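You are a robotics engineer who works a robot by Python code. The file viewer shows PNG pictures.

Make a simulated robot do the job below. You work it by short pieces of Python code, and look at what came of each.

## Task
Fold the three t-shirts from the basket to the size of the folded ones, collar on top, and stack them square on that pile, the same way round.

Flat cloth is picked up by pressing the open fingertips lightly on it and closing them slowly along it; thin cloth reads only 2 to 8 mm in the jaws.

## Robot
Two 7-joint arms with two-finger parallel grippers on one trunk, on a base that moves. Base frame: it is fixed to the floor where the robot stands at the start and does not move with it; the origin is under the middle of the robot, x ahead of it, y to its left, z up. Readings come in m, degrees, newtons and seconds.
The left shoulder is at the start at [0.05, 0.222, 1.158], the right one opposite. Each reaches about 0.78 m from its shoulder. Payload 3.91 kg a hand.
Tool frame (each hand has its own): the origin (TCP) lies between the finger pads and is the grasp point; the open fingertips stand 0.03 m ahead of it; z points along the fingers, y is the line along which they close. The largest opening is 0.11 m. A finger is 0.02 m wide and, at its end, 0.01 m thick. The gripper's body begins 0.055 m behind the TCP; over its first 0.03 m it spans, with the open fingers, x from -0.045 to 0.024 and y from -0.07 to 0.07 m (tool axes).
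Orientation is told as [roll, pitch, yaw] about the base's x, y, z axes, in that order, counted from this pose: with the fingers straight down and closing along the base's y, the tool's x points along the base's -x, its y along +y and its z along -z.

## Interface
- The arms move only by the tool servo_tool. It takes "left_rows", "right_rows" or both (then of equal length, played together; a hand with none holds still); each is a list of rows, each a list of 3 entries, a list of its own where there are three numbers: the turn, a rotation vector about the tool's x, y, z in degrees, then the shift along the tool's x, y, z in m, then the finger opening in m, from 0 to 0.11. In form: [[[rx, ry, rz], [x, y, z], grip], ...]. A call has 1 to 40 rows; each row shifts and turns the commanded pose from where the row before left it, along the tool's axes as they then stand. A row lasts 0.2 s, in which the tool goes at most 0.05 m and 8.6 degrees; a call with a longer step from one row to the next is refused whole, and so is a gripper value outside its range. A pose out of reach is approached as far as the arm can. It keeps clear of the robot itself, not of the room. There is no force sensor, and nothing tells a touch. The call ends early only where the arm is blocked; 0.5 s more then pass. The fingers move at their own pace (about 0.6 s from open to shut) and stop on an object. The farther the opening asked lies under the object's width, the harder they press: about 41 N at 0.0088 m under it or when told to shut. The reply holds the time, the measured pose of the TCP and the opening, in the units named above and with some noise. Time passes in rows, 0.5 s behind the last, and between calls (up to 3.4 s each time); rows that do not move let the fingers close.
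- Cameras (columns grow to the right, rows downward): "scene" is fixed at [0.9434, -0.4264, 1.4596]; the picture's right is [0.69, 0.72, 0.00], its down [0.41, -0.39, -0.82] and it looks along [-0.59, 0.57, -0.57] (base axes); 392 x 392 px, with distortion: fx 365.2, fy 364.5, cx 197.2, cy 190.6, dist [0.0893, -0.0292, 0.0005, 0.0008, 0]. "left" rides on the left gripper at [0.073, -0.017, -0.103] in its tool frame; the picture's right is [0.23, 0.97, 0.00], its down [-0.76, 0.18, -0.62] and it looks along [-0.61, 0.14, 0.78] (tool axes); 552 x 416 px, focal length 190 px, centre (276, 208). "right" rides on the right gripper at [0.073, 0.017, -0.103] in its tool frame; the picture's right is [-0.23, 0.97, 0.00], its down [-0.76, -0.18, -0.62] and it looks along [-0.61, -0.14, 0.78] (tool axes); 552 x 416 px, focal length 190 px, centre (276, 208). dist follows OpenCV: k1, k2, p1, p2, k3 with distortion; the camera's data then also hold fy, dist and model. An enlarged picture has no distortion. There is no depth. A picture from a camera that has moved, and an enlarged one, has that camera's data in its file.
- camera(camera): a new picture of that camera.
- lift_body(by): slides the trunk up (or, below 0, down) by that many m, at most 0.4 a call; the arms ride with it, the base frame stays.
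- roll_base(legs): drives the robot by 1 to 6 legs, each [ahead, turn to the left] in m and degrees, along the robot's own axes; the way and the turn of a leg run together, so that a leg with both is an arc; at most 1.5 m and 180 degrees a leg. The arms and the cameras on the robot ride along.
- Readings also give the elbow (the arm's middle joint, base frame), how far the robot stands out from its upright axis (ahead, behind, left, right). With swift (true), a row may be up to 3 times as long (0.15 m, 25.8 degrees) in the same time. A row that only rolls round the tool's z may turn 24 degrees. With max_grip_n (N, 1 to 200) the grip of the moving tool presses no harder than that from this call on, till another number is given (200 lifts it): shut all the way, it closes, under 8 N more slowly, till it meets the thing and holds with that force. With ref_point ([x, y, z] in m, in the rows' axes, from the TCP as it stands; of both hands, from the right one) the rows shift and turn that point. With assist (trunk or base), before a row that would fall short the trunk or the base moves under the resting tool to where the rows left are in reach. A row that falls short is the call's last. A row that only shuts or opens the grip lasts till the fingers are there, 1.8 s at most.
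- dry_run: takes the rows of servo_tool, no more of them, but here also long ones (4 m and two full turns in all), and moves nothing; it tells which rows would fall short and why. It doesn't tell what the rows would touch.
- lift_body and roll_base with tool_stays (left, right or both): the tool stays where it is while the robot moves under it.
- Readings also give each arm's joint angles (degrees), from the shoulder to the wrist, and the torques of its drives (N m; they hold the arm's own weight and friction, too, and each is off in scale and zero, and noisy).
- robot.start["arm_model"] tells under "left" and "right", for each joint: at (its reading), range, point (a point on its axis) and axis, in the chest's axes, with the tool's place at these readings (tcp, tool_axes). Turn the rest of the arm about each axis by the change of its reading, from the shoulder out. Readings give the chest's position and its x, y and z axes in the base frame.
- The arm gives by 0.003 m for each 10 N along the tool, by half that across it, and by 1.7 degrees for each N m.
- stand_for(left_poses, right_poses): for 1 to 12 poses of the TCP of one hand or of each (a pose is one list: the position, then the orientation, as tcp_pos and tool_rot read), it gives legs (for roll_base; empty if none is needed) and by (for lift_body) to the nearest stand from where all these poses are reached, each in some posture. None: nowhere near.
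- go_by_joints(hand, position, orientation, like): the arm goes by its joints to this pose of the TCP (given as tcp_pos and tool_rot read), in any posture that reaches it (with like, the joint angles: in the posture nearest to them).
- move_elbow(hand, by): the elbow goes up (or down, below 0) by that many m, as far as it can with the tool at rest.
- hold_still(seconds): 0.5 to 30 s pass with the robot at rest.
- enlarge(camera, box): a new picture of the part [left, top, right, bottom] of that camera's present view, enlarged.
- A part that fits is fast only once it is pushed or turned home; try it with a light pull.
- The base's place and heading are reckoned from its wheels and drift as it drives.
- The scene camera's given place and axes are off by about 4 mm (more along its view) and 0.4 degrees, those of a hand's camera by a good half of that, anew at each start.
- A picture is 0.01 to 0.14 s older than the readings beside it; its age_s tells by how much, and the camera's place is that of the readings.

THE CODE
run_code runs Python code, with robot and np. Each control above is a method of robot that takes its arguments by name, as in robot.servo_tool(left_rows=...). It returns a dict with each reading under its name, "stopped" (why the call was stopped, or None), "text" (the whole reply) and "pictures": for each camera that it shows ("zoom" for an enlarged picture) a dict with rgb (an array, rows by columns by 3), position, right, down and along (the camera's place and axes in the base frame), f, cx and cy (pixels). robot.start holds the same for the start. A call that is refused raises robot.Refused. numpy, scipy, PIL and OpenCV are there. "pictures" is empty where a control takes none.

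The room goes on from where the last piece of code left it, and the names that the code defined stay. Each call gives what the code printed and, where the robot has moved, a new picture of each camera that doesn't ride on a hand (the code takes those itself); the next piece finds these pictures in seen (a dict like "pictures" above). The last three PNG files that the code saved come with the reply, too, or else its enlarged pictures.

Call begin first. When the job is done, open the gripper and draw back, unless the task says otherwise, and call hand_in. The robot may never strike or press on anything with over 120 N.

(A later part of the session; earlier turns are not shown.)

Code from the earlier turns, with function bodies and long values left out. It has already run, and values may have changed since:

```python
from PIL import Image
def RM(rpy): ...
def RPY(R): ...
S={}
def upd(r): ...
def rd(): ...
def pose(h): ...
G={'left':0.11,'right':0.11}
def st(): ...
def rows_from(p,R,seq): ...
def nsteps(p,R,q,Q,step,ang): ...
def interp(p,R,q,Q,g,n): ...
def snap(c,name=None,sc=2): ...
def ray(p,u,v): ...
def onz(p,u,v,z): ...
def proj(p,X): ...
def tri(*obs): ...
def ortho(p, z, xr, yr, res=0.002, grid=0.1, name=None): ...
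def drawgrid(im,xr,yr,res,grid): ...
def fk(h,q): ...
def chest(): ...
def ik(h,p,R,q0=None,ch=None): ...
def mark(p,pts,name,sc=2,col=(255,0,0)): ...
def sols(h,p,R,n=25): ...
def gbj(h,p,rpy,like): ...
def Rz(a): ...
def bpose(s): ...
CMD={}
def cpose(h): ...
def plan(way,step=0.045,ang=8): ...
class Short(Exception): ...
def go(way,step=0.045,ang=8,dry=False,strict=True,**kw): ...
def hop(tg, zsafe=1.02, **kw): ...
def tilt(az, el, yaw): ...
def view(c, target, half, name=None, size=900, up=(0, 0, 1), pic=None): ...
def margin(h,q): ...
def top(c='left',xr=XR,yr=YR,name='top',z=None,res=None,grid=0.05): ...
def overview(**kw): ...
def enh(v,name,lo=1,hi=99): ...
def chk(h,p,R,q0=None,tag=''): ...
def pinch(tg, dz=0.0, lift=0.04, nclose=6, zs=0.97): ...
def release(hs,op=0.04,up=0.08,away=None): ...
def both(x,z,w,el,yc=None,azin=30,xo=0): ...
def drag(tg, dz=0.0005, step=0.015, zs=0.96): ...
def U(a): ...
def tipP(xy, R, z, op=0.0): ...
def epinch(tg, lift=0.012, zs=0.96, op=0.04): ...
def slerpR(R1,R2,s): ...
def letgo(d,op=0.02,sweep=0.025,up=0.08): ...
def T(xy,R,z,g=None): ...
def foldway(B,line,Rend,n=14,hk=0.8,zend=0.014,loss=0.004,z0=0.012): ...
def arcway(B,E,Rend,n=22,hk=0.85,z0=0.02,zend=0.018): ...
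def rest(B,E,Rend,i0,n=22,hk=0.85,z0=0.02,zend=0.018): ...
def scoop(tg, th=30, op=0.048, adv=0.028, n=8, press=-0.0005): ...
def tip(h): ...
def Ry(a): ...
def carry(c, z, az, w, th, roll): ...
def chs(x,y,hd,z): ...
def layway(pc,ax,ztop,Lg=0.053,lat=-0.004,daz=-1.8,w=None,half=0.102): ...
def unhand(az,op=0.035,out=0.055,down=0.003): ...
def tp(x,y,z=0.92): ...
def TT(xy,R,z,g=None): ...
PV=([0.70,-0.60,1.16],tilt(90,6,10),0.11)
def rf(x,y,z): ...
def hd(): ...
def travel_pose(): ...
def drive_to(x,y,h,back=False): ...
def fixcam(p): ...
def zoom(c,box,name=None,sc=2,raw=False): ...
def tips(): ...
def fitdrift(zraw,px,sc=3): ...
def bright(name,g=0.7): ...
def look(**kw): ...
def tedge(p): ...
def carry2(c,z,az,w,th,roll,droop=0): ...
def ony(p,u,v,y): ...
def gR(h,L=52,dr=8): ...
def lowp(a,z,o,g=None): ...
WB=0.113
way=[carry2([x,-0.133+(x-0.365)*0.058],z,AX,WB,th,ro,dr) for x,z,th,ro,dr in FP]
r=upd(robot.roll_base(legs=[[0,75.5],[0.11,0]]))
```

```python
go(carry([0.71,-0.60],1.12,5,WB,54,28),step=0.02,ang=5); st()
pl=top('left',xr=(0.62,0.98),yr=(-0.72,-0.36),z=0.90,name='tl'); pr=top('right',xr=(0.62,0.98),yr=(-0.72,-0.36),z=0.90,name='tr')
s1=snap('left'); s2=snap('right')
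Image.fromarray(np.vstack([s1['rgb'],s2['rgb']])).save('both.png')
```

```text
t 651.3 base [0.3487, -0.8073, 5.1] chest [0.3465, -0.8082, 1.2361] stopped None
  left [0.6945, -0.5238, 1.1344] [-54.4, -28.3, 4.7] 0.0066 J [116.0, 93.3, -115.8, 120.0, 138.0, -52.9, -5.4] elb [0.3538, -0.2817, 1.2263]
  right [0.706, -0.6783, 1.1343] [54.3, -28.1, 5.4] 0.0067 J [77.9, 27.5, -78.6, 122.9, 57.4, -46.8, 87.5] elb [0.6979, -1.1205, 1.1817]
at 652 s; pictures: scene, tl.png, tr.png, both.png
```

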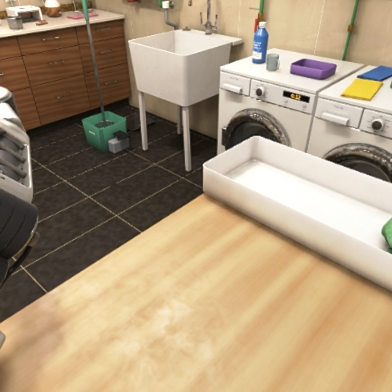

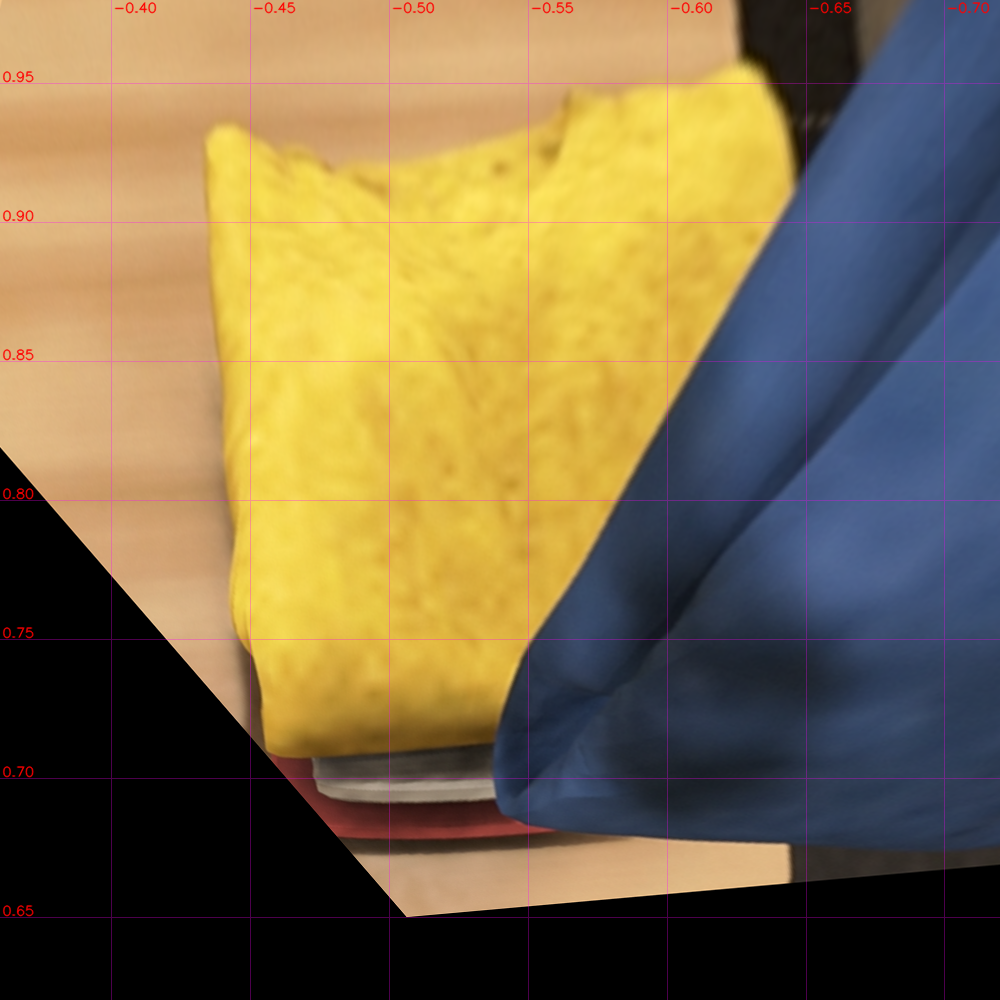

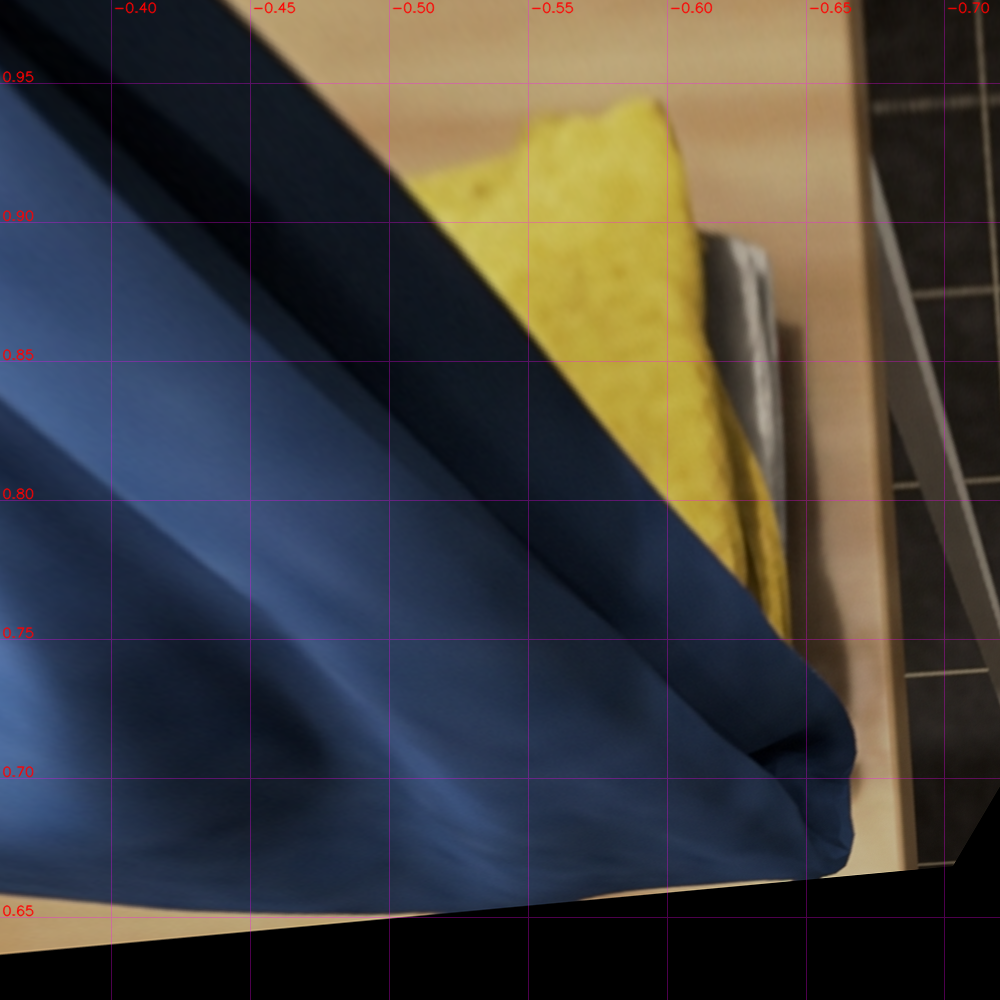

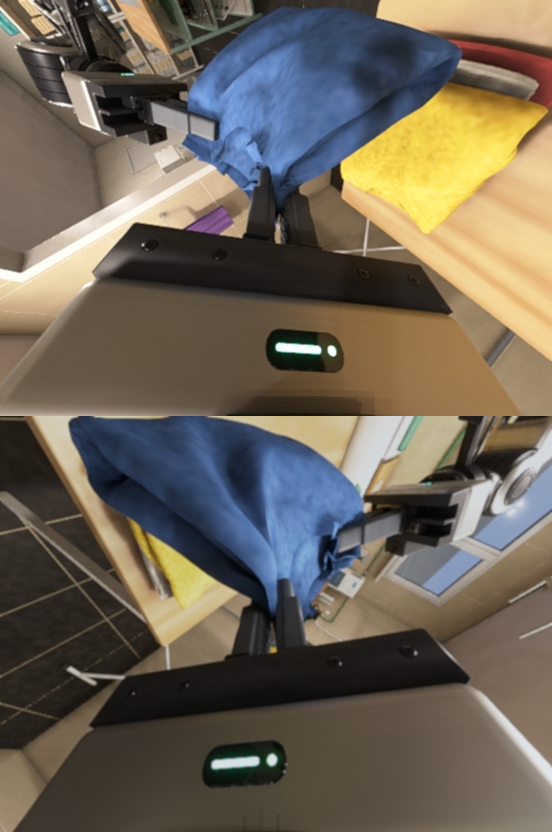

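```python
def o2(pic,u,v,z0=0.90,xr=(0.62,0.98),yr=(-0.72,-0.36)):
    res=max(xr[1]-xr[0],yr[1]-yr[0])/1000
    return (pic,*proj(pic,np.array([xr[1]-v*res,yr[1]-u*res,z0])))
print('yel far right',tri(o2(pl,755,68),o2(pr,652,102)))
print('collar notch',tri(o2(pl,572,95),o2(pr,532,120)))
print('spot',tri(o2(pl,498,168),o2(pr,480,190)))
for n,o,z in [('white NL',o2(pl,316,792),0.884),('white near',o2(pl,450,800),0.882),('red near',o2(pl,450,838),0.866),('red left',o2(pl,250,720),0.868),('white FR',o2(pr,764,248),0.884),('white right',o2(pr,785,480),0.883),('yel NL',o2(pl,268,752),0.903),('yel FL',o2(pl,210,130),0.92),('yel left',o2(pl,232,590),0.91),('table R1',o2(pr,850,50),0.86),('table R2',o2(pr,903,850),0.86)]:
    print(n,onz(*o,z).round(4))
```

```text
yel far right (array([ 0.911 , -0.6116,  0.9291]), [1.8, 2.3])
collar notch (array([ 0.9247, -0.5601,  0.9128]), [1.7, 1.9])
spot (array([ 0.9075, -0.5368,  0.9067]), [1.9, 1.9])
white NL [ 0.7014 -0.4747  0.884 ]
white near [ 0.6991 -0.5263  0.882 ]
red near [ 0.6899 -0.5302  0.866 ]
red left [ 0.7369 -0.449   0.868 ]
white FR [ 0.9073 -0.6274  0.884 ]
white right [ 0.8194 -0.635   0.883 ]
yel NL [ 0.7079 -0.4565  0.903 ]
yel FL [ 0.9071 -0.4373  0.92  ]
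yel left [ 0.7608 -0.4441  0.91  ]
table R1 [ 1.0142 -0.6517  0.86  ]
table R2 [ 0.6827 -0.6737  0.86  ]
at 652 s; pictures: none, as the robot has not moved
```

```python
PC=np.array([0.803,-0.541]); 
def layway2(pc,ax,ztop,Lg=0.068,L=0.172,w=None,th=58,lat=0,daz=0):
    w=w or WB; u=U(ax); v=U(ax+90); pc=np.array([pc[0],pc[1],0.]); g=pc+u*Lg+v*lat; az=ax+daz; k=L/0.155
    return [carry(g-u*(L-0.05*k),ztop+0.17*k,az,w,th,42),carry(g-u*(L-0.055*k),ztop+0.147*k,az,w,th,42),carry(g-u*(L-0.105*k),ztop+0.118*k,az,w,th,34),carry(g-u*(L-0.139*k),ztop+0.072*k,az,w,th,18),carry(g-u*0.002,ztop+0.035,az,w,th,5),carry(g,ztop+0.018,az,w,th,0)]
LW=layway2(PC,4.5,0.918)
go(LW,dry=True)
def flat(d): return {h:[float(x) for x in list(d[h][0])+list(RPY(d[h][1]))] for h in d}
ps=[flat(LW[i]) for i in(0,3,5)]
print(robot.stand_for(left_poses=[p['left'] for p in ps],right_poses=[p['right'] for p in ps])['text'])
for h in('left','right'): chk(h,*LW[-1][h],S[h+'_joint angles'])
```

```text
every row is in reach (rows 10)
legs: [[0.0, -26.6], [0.1677, 0.0], [0.0, 26.6]]
by: -0.1
 left [ 0.86 -0.45  0.95] [  71.   32. -100.   14.  159.  -95.  -28.] err 0.0 margin 5.0
 right [ 0.88 -0.62  0.95] [ 61.  -4. -64.  40. 105. -53.  17.] err 0.0 margin 19.0
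at 652 s; pictures: scene
```

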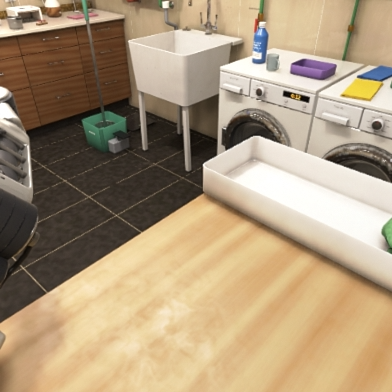

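```python
go(carry([0.70,-0.60],1.18,5,WB,54,30),step=0.02,ang=5)
r=upd(robot.roll_base(legs=[[0,-24],[0.052,0],[0,21.5]])); CMD.clear(); print(r['stopped'])
r=upd(robot.lift_body(by=-0.03)); CMD.clear(); st()
go(carry([0.72,-0.60],1.13,5,WB,54,28),step=0.02,ang=5); st()
for h in('left','right'): chk(h,*LW[-1][h],S[h+'_joint angles'])
pl=top('left',xr=(0.62,0.98),yr=(-0.72,-0.36),z=0.90,name='tl'); pr=top('right',xr=(0.62,0.98),yr=(-0.72,-0.36),z=0.90,name='tr')
```

```text
None
t 657.8 base [0.3944, -0.8274, 2.7] chest [0.3935, -0.8246, 1.2034] stopped None
  left [0.7457, -0.5547, 1.1659] [-54.4, -30.0, 1.8] 0.0066 J [115.8, 94.0, -102.8, 120.7, 138.8, -59.5, 3.3] elb [0.4212, -0.3029, 1.1982]
  right [0.7512, -0.7103, 1.1663] [54.4, -29.9, 2.4] 0.0067 J [85.0, 25.8, -72.8, 123.9, 64.1, -52.7, 89.5] elb [0.7341, -1.1446, 1.1874]
t 659.0 base [0.3944, -0.8274, 2.7] chest [0.3944, -0.8257, 1.2064] stopped None
  left [0.7044, -0.5235, 1.1462] [-54.2, -27.7, 4.9] 0.0066 J [120.1, 106.1, -106.5, 124.4, 135.9, -66.2, 3.4] elb [0.3696, -0.3116, 1.172]
  right [0.7189, -0.6798, 1.1442] [54.2, -28.3, 5.0] 0.0067 J [82.3, 19.4, -75.5, 124.8, 57.5, -54.0, 94.8] elb [0.743, -1.1133, 1.1729]
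 left [ 0.86 -0.45  0.95] [  78.   58. -105.   53.  159.  -81.  -22.] err 0.0 margin 5.0
 right [ 0.88 -0.62  0.95] [ 60.  -2. -68.  57.  98. -49.  33.] err 0.0 margin 21.0
at 661 s; pictures: scene, tl.png, tr.png
```

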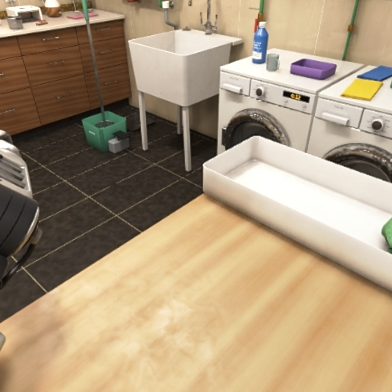

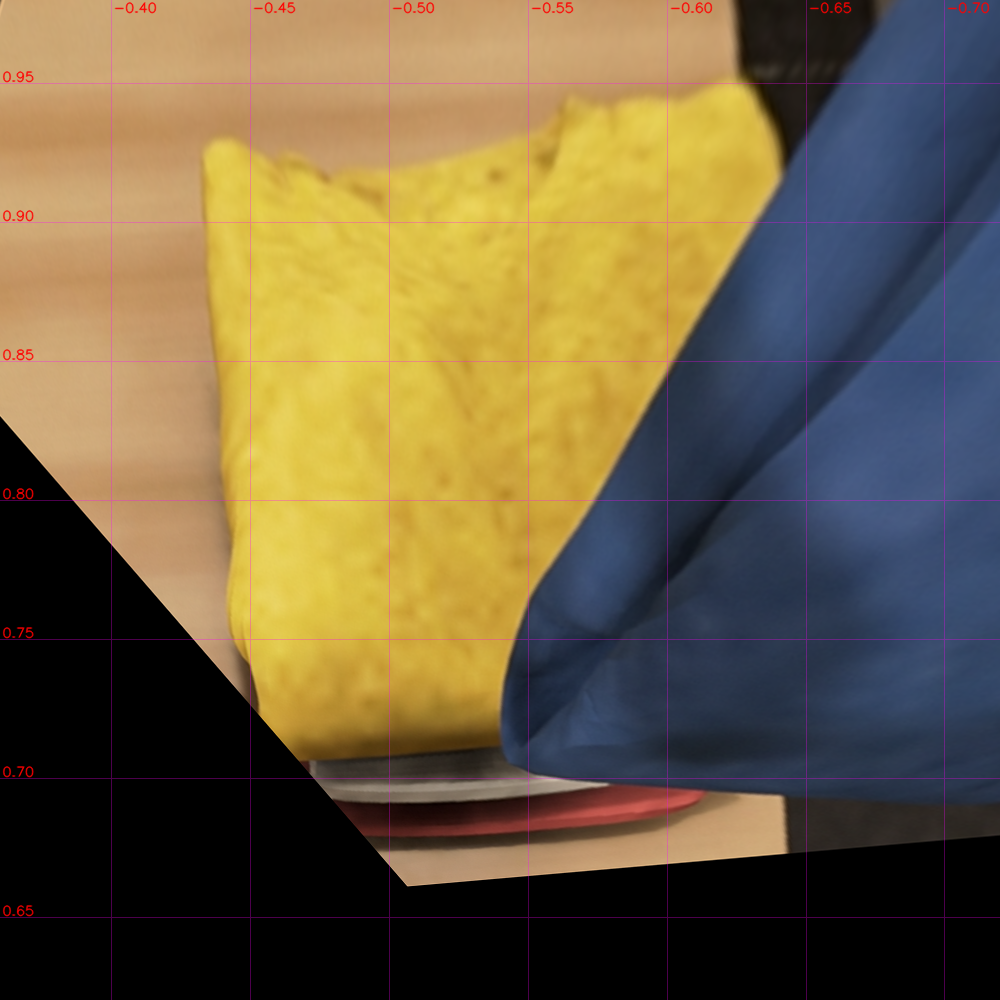

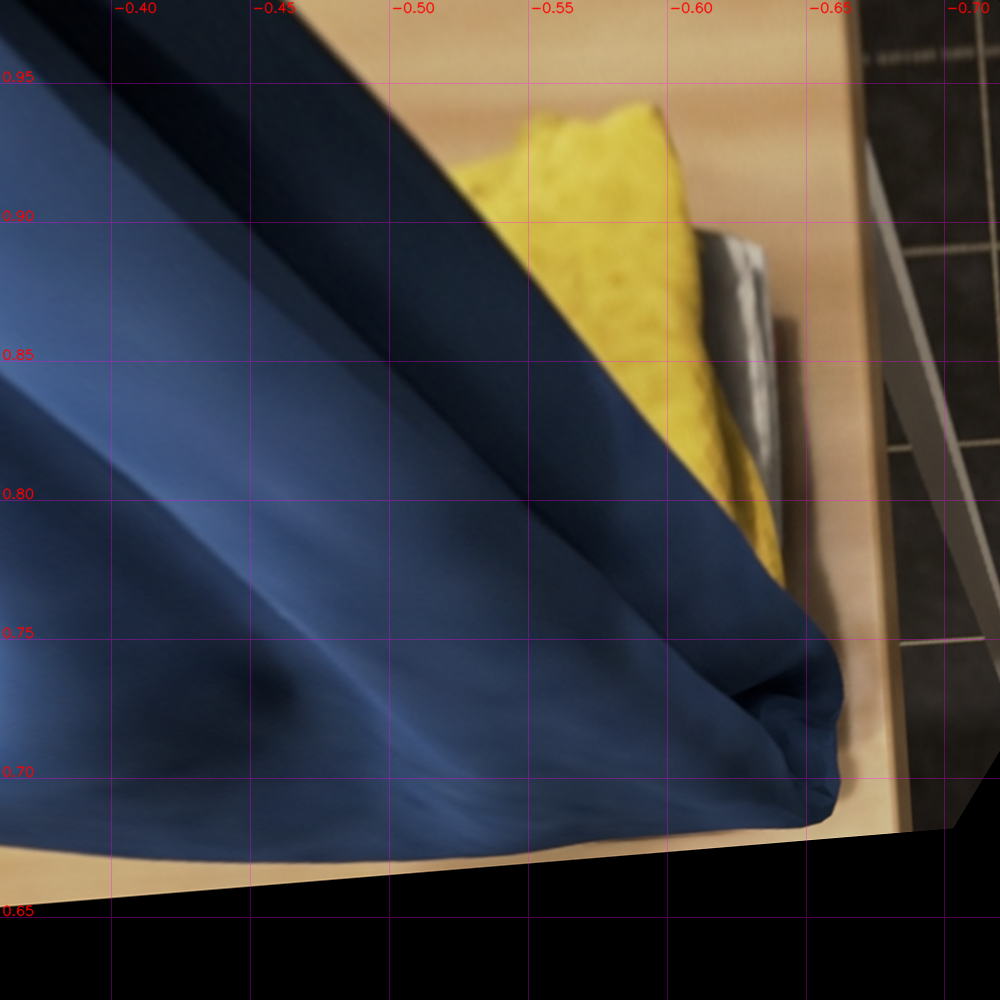

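```python
for z in (0.96,0.97,0.98):
    A=onz(*o2(pl,508,745),z); Bq=onz(*o2(pr,835,770),z); m=(A+Bq)/2; g=(tip('left')+tip('right'))/2
    print(z,A.round(3),Bq.round(3),'w',np.linalg.norm(A-Bq).round(3),'along',((m-g)@U(5)).round(3),'lat',((m-g)@U(95)).round(3),'az',np.degrees(np.arctan2((A-Bq)[1],(A-Bq)[0]))-90)
```

```text
0.96 [ 0.687 -0.524  0.96 ] [ 0.686 -0.683  0.96 ] w 0.158 along -0.033 lat 0.0 az -0.3903788740533116
0.97 [ 0.683 -0.521  0.97 ] [ 0.683 -0.686  0.97 ] w 0.165 along -0.037 lat 0.0 az 0.0819458449897752
0.98 [ 0.679 -0.518  0.98 ] [ 0.681 -0.69   0.98 ] w 0.172 along -0.04 lat 0.0 az 0.5169715877039209
at 661 s; pictures: none, as the robot has not moved
```

```python
def lw(s,z,roll,ax=4.5,th=58,lat=0,w=None):
    c=np.array([*PC,0])+U(ax)*(s-0.102)+U(ax+90)*lat; return carry(c,z,ax,w or WB,th,roll)   # s: grips' distance from the pile's near edge
go([lw(0.043,1.115,40),lw(0.044,1.085,40)],step=0.015,ang=5); st()
pl=top('left',xr=(0.62,0.98),yr=(-0.72,-0.36),z=0.912,name='tl'); pr=top('right',xr=(0.62,0.98),yr=(-0.72,-0.36),z=0.912,name='tr')
s1=snap('left'); s2=snap('right')
Image.fromarray(np.vstack([s1['rgb'][:260],s2['rgb'][:260]])).resize((1104,1040),Image.LANCZOS).save('both.png')
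```

```text
t 662.5 base [0.3944, -0.8274, 2.7] chest [0.3937, -0.8237, 1.2054] stopped None
  left [0.7265, -0.464, 1.097] [-58.0, -40.1, 4.5] 0.0066 J [119.3, 107.8, -118.3, 111.3, 143.7, -64.8, -29.0] elb [0.3595, -0.3138, 1.1606]
  right [0.7415, -0.6282, 1.0971] [57.8, -39.6, 5.0] 0.0067 J [74.3, 12.2, -82.6, 115.7, 36.8, -45.7, 90.8] elb [0.7394, -1.076, 1.1269]
at 663 s; pictures: scene, tl.png, tr.png, both.png
```

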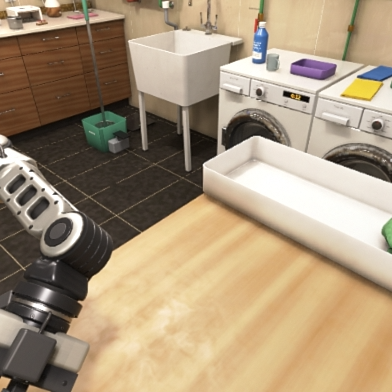

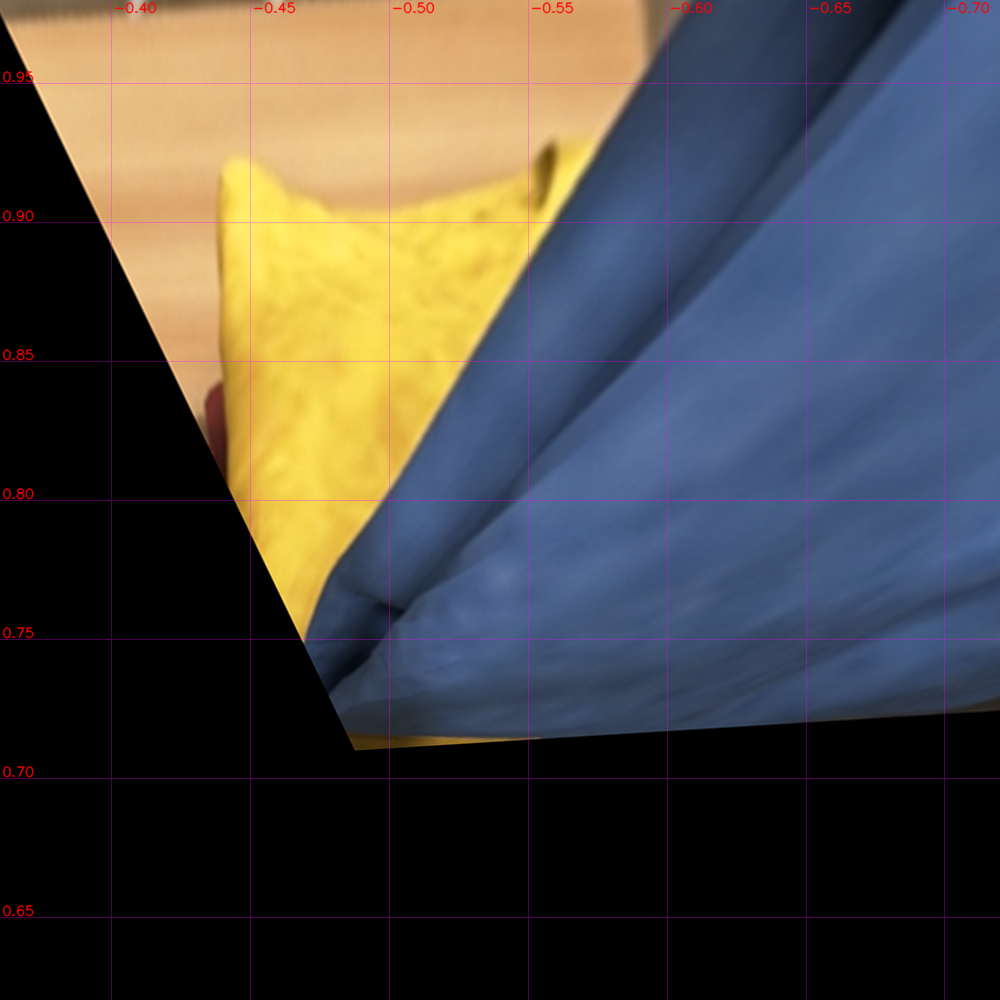

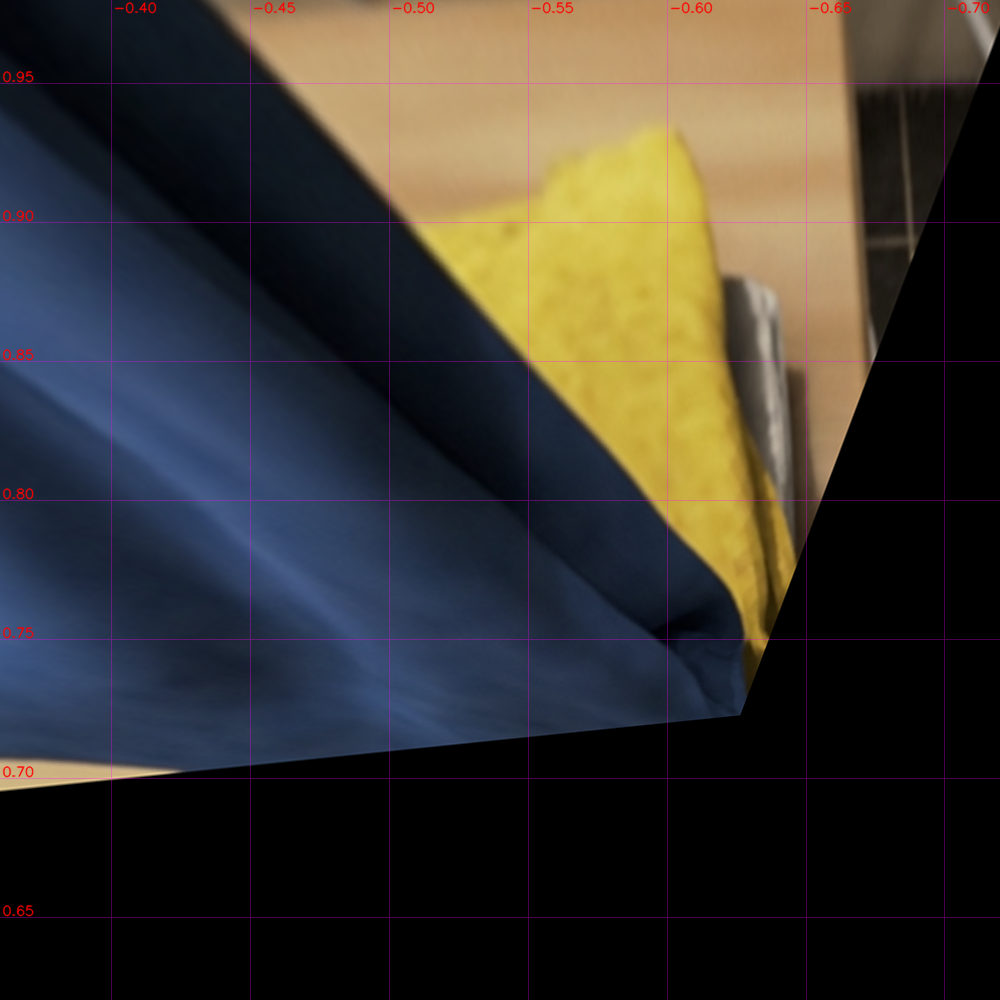

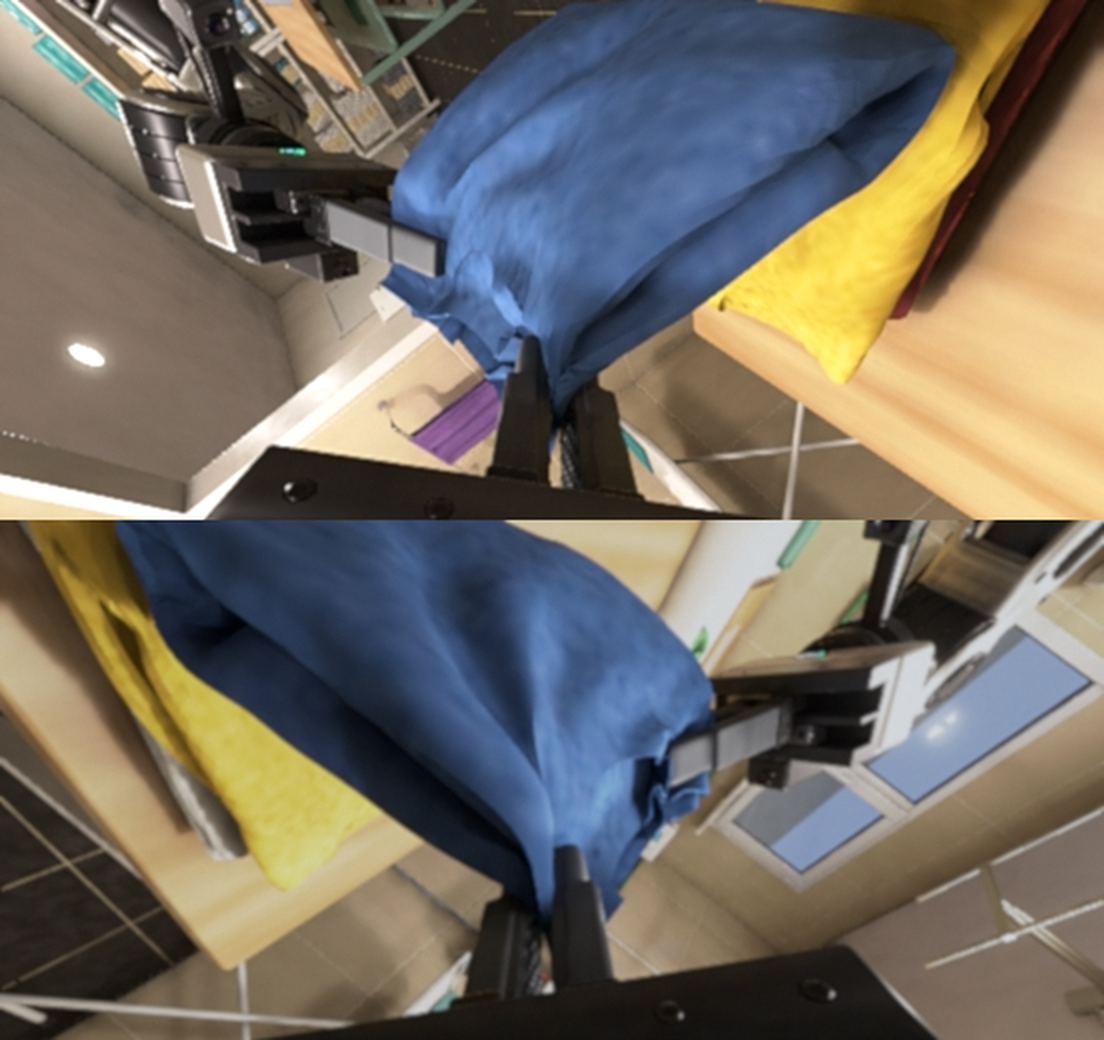

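```python
go([lw(0.037,1.082,40),lw(0.039,1.066,40),lw(0.07,1.052,38),lw(0.108,1.02,30),lw(0.14,0.988,18)],step=0.012,ang=4); st()
pl=top('left',xr=(0.62,0.98),yr=(-0.72,-0.36),z=0.92,name='tl'); pr=top('right',xr=(0.62,0.98),yr=(-0.72,-0.36),z=0.92,name='tr')
s1=snap('left'); s2=snap('right')
Image.fromarray(np.vstack([s1['rgb'][:260],s2['rgb'][:260]])).resize((1104,1040),Image.LANCZOS).save('both.png')
```

```text
t 666.1 base [0.3944, -0.8274, 2.7] chest [0.3934, -0.8243, 1.1998] stopped None
  left [0.8305, -0.455, 1.004] [-58.3, -18.3, 4.7] 0.0064 J [100.0, 74.1, -123.3, 79.3, 163.8, -65.7, -34.5] elb [0.5199, -0.3168, 1.2069]
  right [0.8414, -0.6194, 1.0035] [58.3, -18.2, 4.2] 0.0067 J [78.9, 9.3, -94.9, 84.2, 90.0, -22.6, 57.1] elb [0.7463, -1.0602, 1.1406]
at 666 s; pictures: scene, tl.png, tr.png, both.png
```

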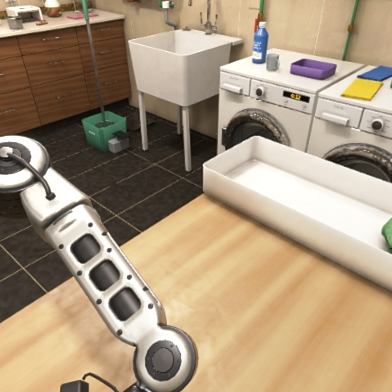

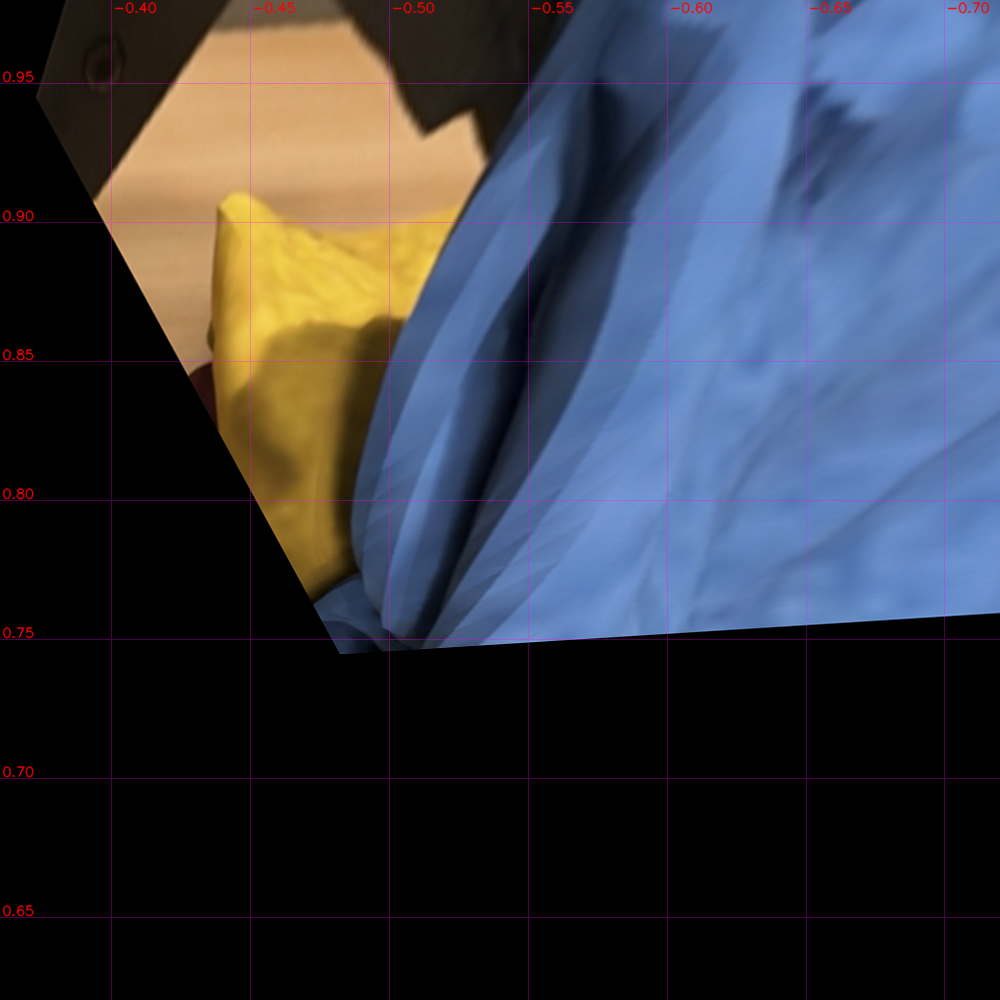

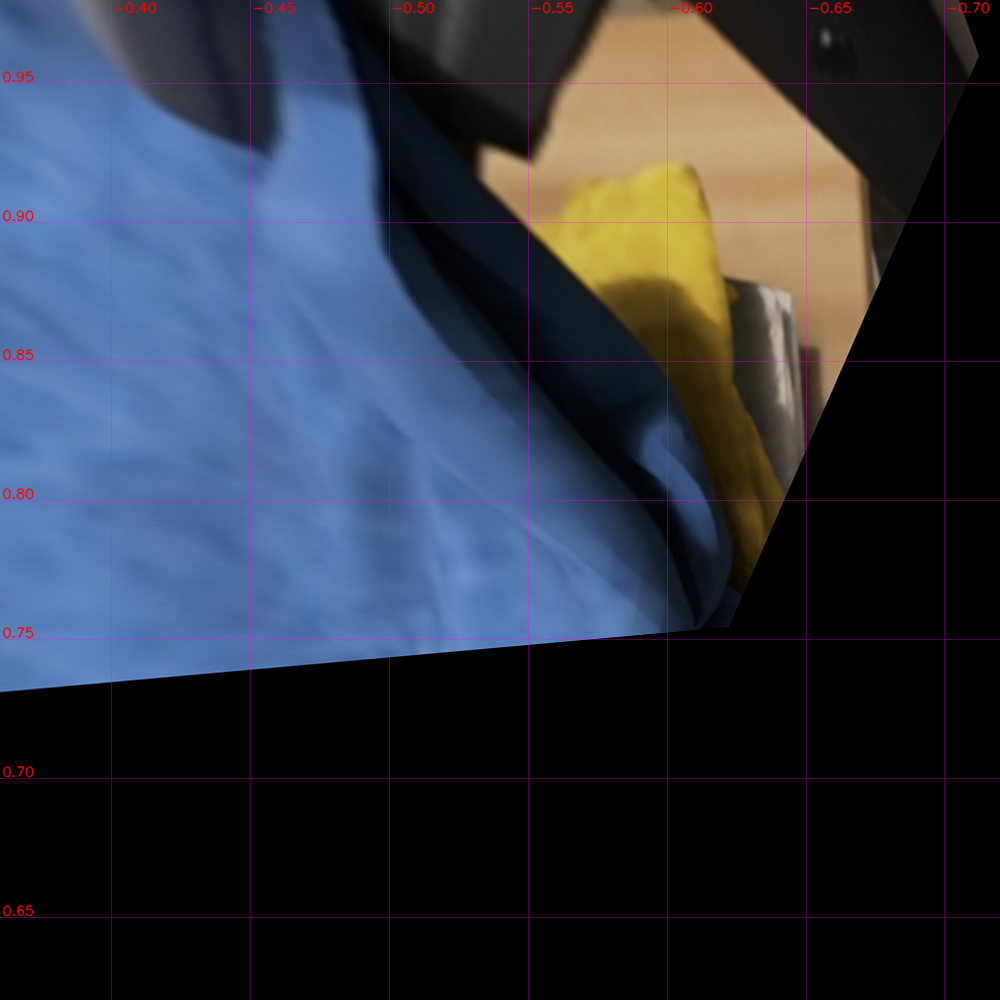

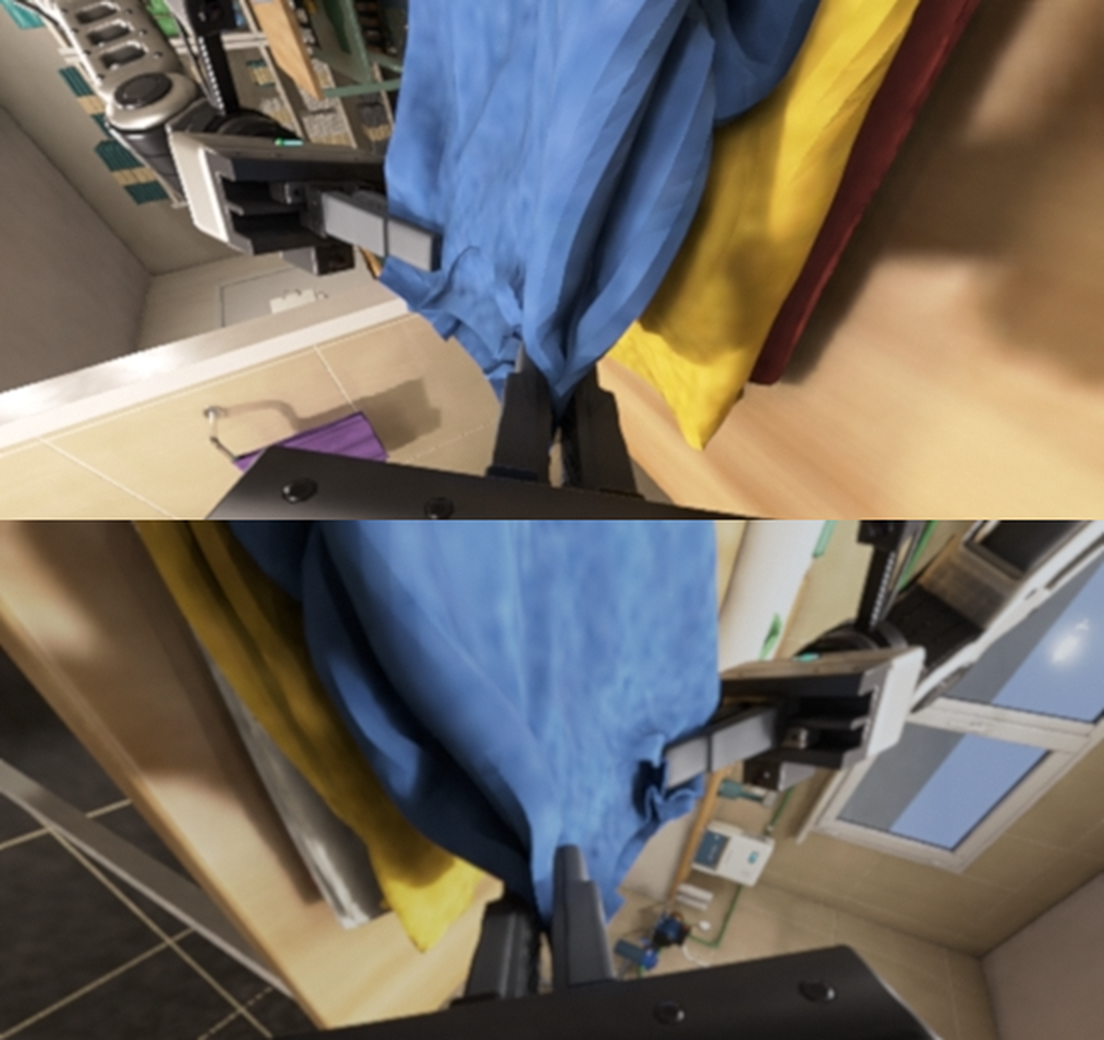

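```python
w=[lw(0.158,0.978,14),lw(0.172,0.957,6,w=0.115)]
go(w,step=0.008,ang=4,dry=True)
go(w,step=0.008,ang=4); st()
s1=snap('left'); s2=snap('right')
Image.fromarray(np.vstack([s1['rgb'][:260],s2['rgb'][:260]])).resize((1104,1040),Image.LANCZOS).save('both.png')
```

```text
every row is in reach (rows 7)
t 668.1 base [0.3944, -0.8274, 2.7] chest [0.3951, -0.8254, 1.1958] stopped None
  left [0.8642, -0.455, 0.9715] [-58.1, -5.9, 4.6] 0.0064 J [87.1, 62.0, -112.9, 61.2, 162.9, -75.9, -25.5] elb [0.5777, -0.3372, 1.1816]
  right [0.8759, -0.6185, 0.9734] [58.3, -6.2, 4.6] 0.0067 J [70.9, 3.8, -84.4, 65.6, 110.2, -37.1, 35.0] elb [0.7342, -1.0303, 1.102]
at 668 s; pictures: scene, both.png
```

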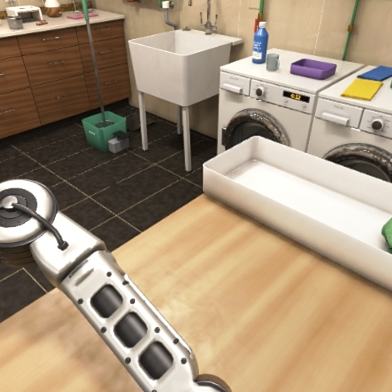

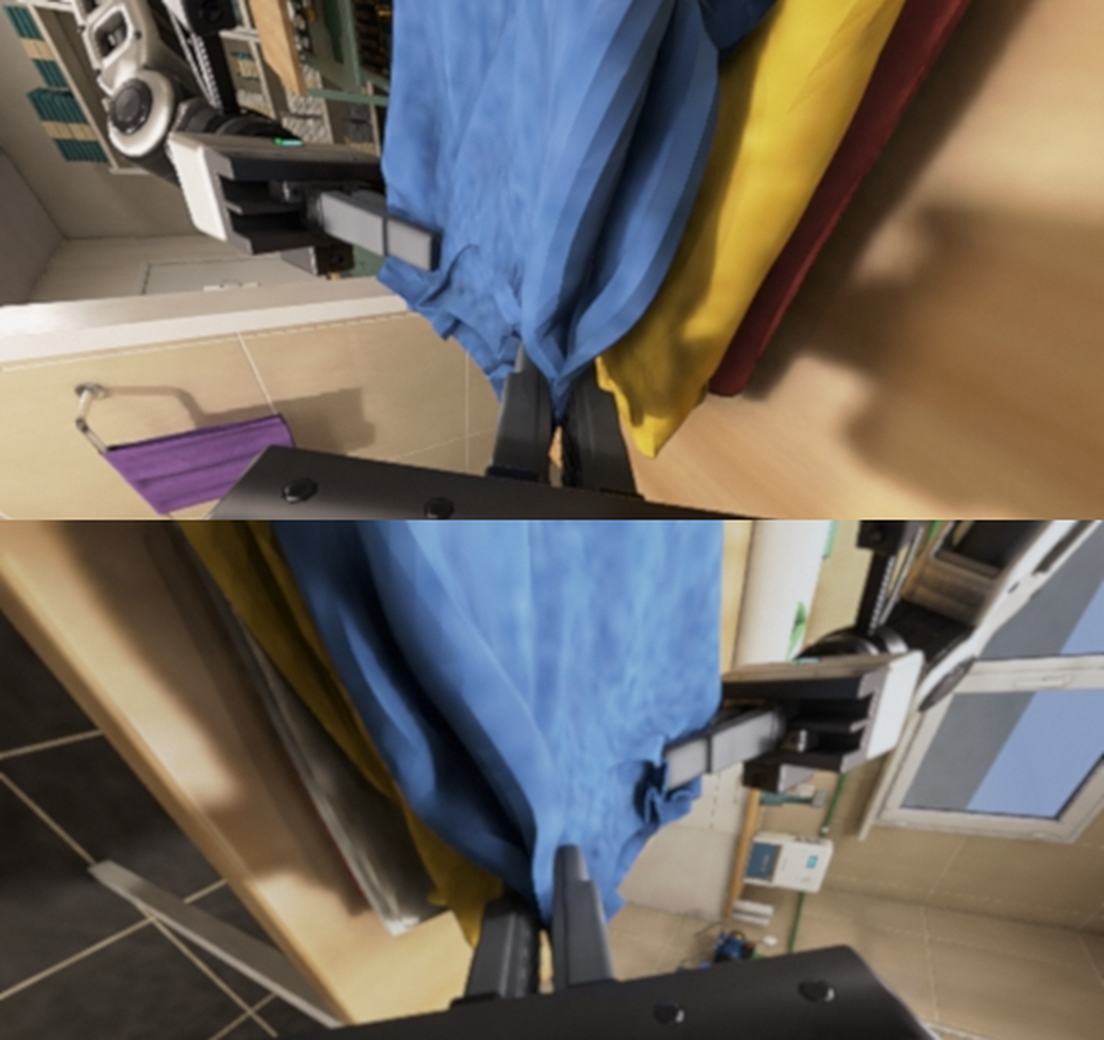

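```python
go([lw(0.174,0.941,0,w=0.116)],step=0.006,ang=3)
G['left']=G['right']=0.006
unhand(4.5); st()
go({'left':([0.68,-0.34,1.12],tilt(-90,25,-30),0.11),'right':([0.80,-0.66,1.13],tilt(90,25,10),0.11)})
go({'right':PV}); st()
pr=top('right',xr=(0.62,0.98),yr=(-0.72,-0.36),z=0.93,name='tr'); pl=view('left',[0.80,-0.54,0.91],0.16,'vl')
```

```text
t 676.7 base [0.3944, -0.8274, 2.7] chest [0.3944, -0.8245, 1.2103] stopped None
  left [0.8341, -0.3868, 1.0586] [-57.0, 0.1, 5.1] 0.0352 J [75.0, 67.7, -76.5, 54.9, 141.8, -97.2, -8.9] elb [0.5485, -0.3274, 1.181]
  right [0.8593, -0.6811, 1.0557] [57.3, 0.5, 3.9] 0.0347 J [78.1, 16.9, -83.0, 82.7, 112.1, -42.8, 49.1] elb [0.7401, -1.0962, 1.1521]
t 679.6 base [0.3944, -0.8274, 2.7] chest [0.3937, -0.8243, 1.2126] stopped None
  left [0.6793, -0.3427, 1.1188] [-22.1, -12.1, -27.7] 0.1095 J [84.1, 97.0, -70.0, 94.8, 117.8, -104.7, -28.0] elb [0.4058, -0.3008, 1.2188]
  right [0.6999, -0.5986, 1.1579] [5.8, -1.2, 9.9] 0.1102 J [116.7, -21.1, -89.3, 67.7, 116.1, -85.3, 81.9] elb [0.6907, -0.9115, 1.3348]
at 680 s; pictures: scene, tr.png, vl.png
```

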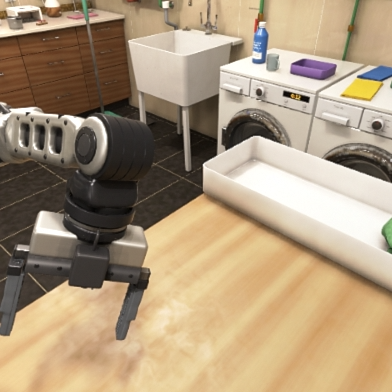

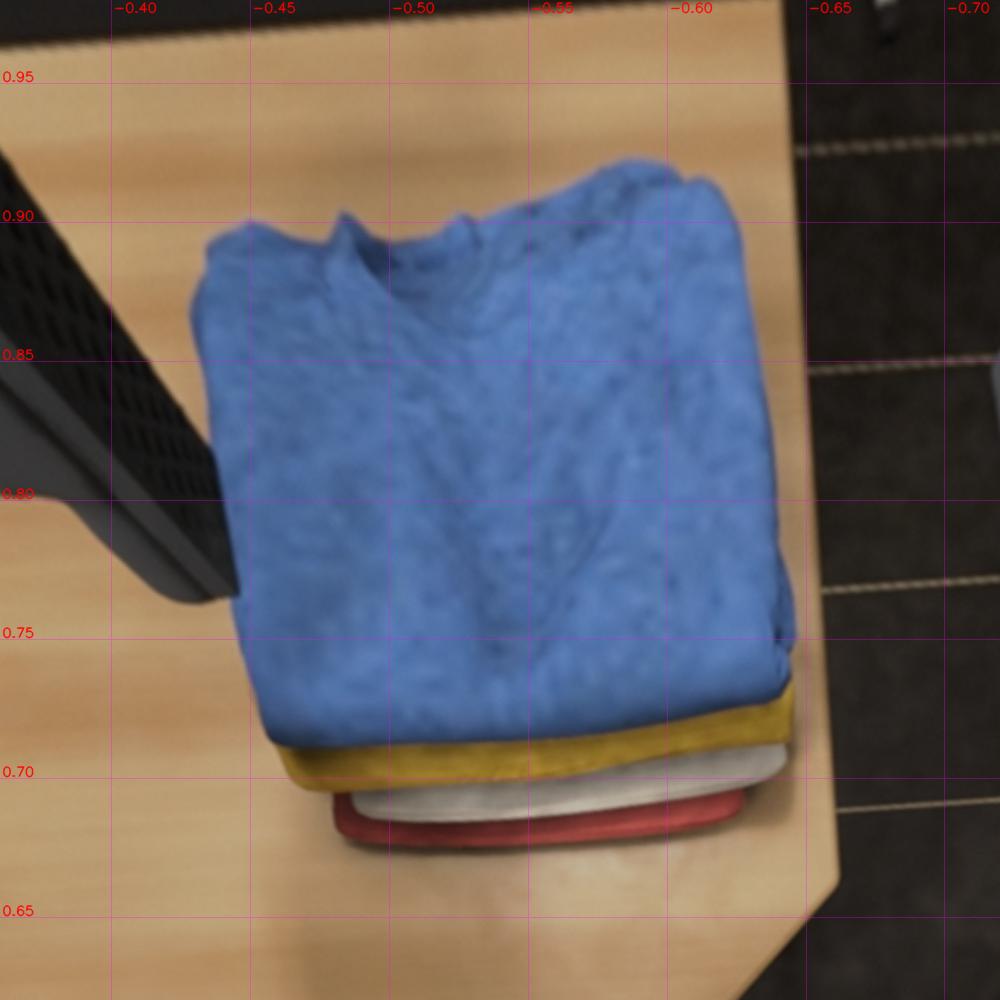

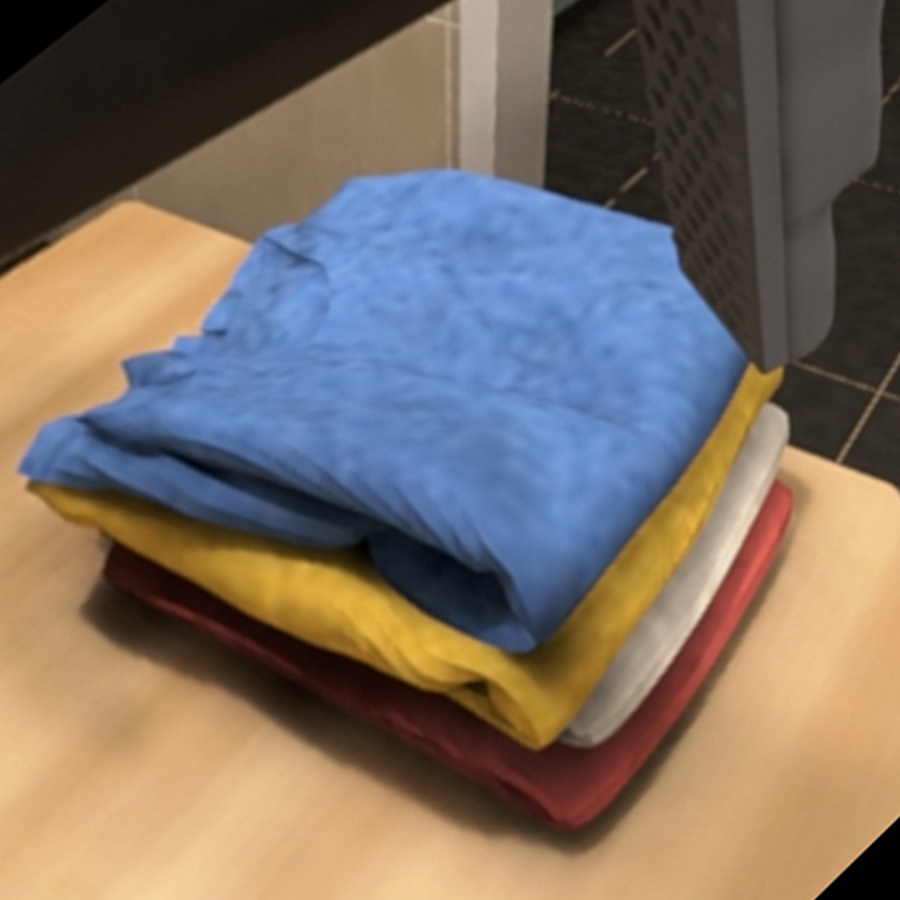

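```python
p_top=pr; p_l=pl
go({'right':([0.77,-0.72,1.04],tilt(90,50,0),0.11),'left':([0.74,-0.35,1.04],tilt(-90,50,-5),0.11)}); st()
vl=view('left',[0.80,-0.50,0.92],0.14,'vl'); vr=view('right',[0.80,-0.58,0.92],0.14,'vr')
```

```text
t 681.9 base [0.3944, -0.8274, 2.7] chest [0.3931, -0.8252, 1.2052] stopped None
  left [0.7424, -0.3482, 1.0413] [-50.1, -4.0, -2.9] 0.1095 J [73.8, 83.4, -79.9, 69.4, 138.6, -98.4, -20.7] elb [0.4729, -0.3042, 1.1941]
  right [0.7667, -0.7203, 1.0389] [49.9, -0.2, 0.1] 0.1102 J [88.7, 27.2, -97.1, 111.4, 90.0, -33.4, 84.6] elb [0.7344, -1.149, 1.1939]
at 682 s; pictures: scene, vl.png, vr.png
```

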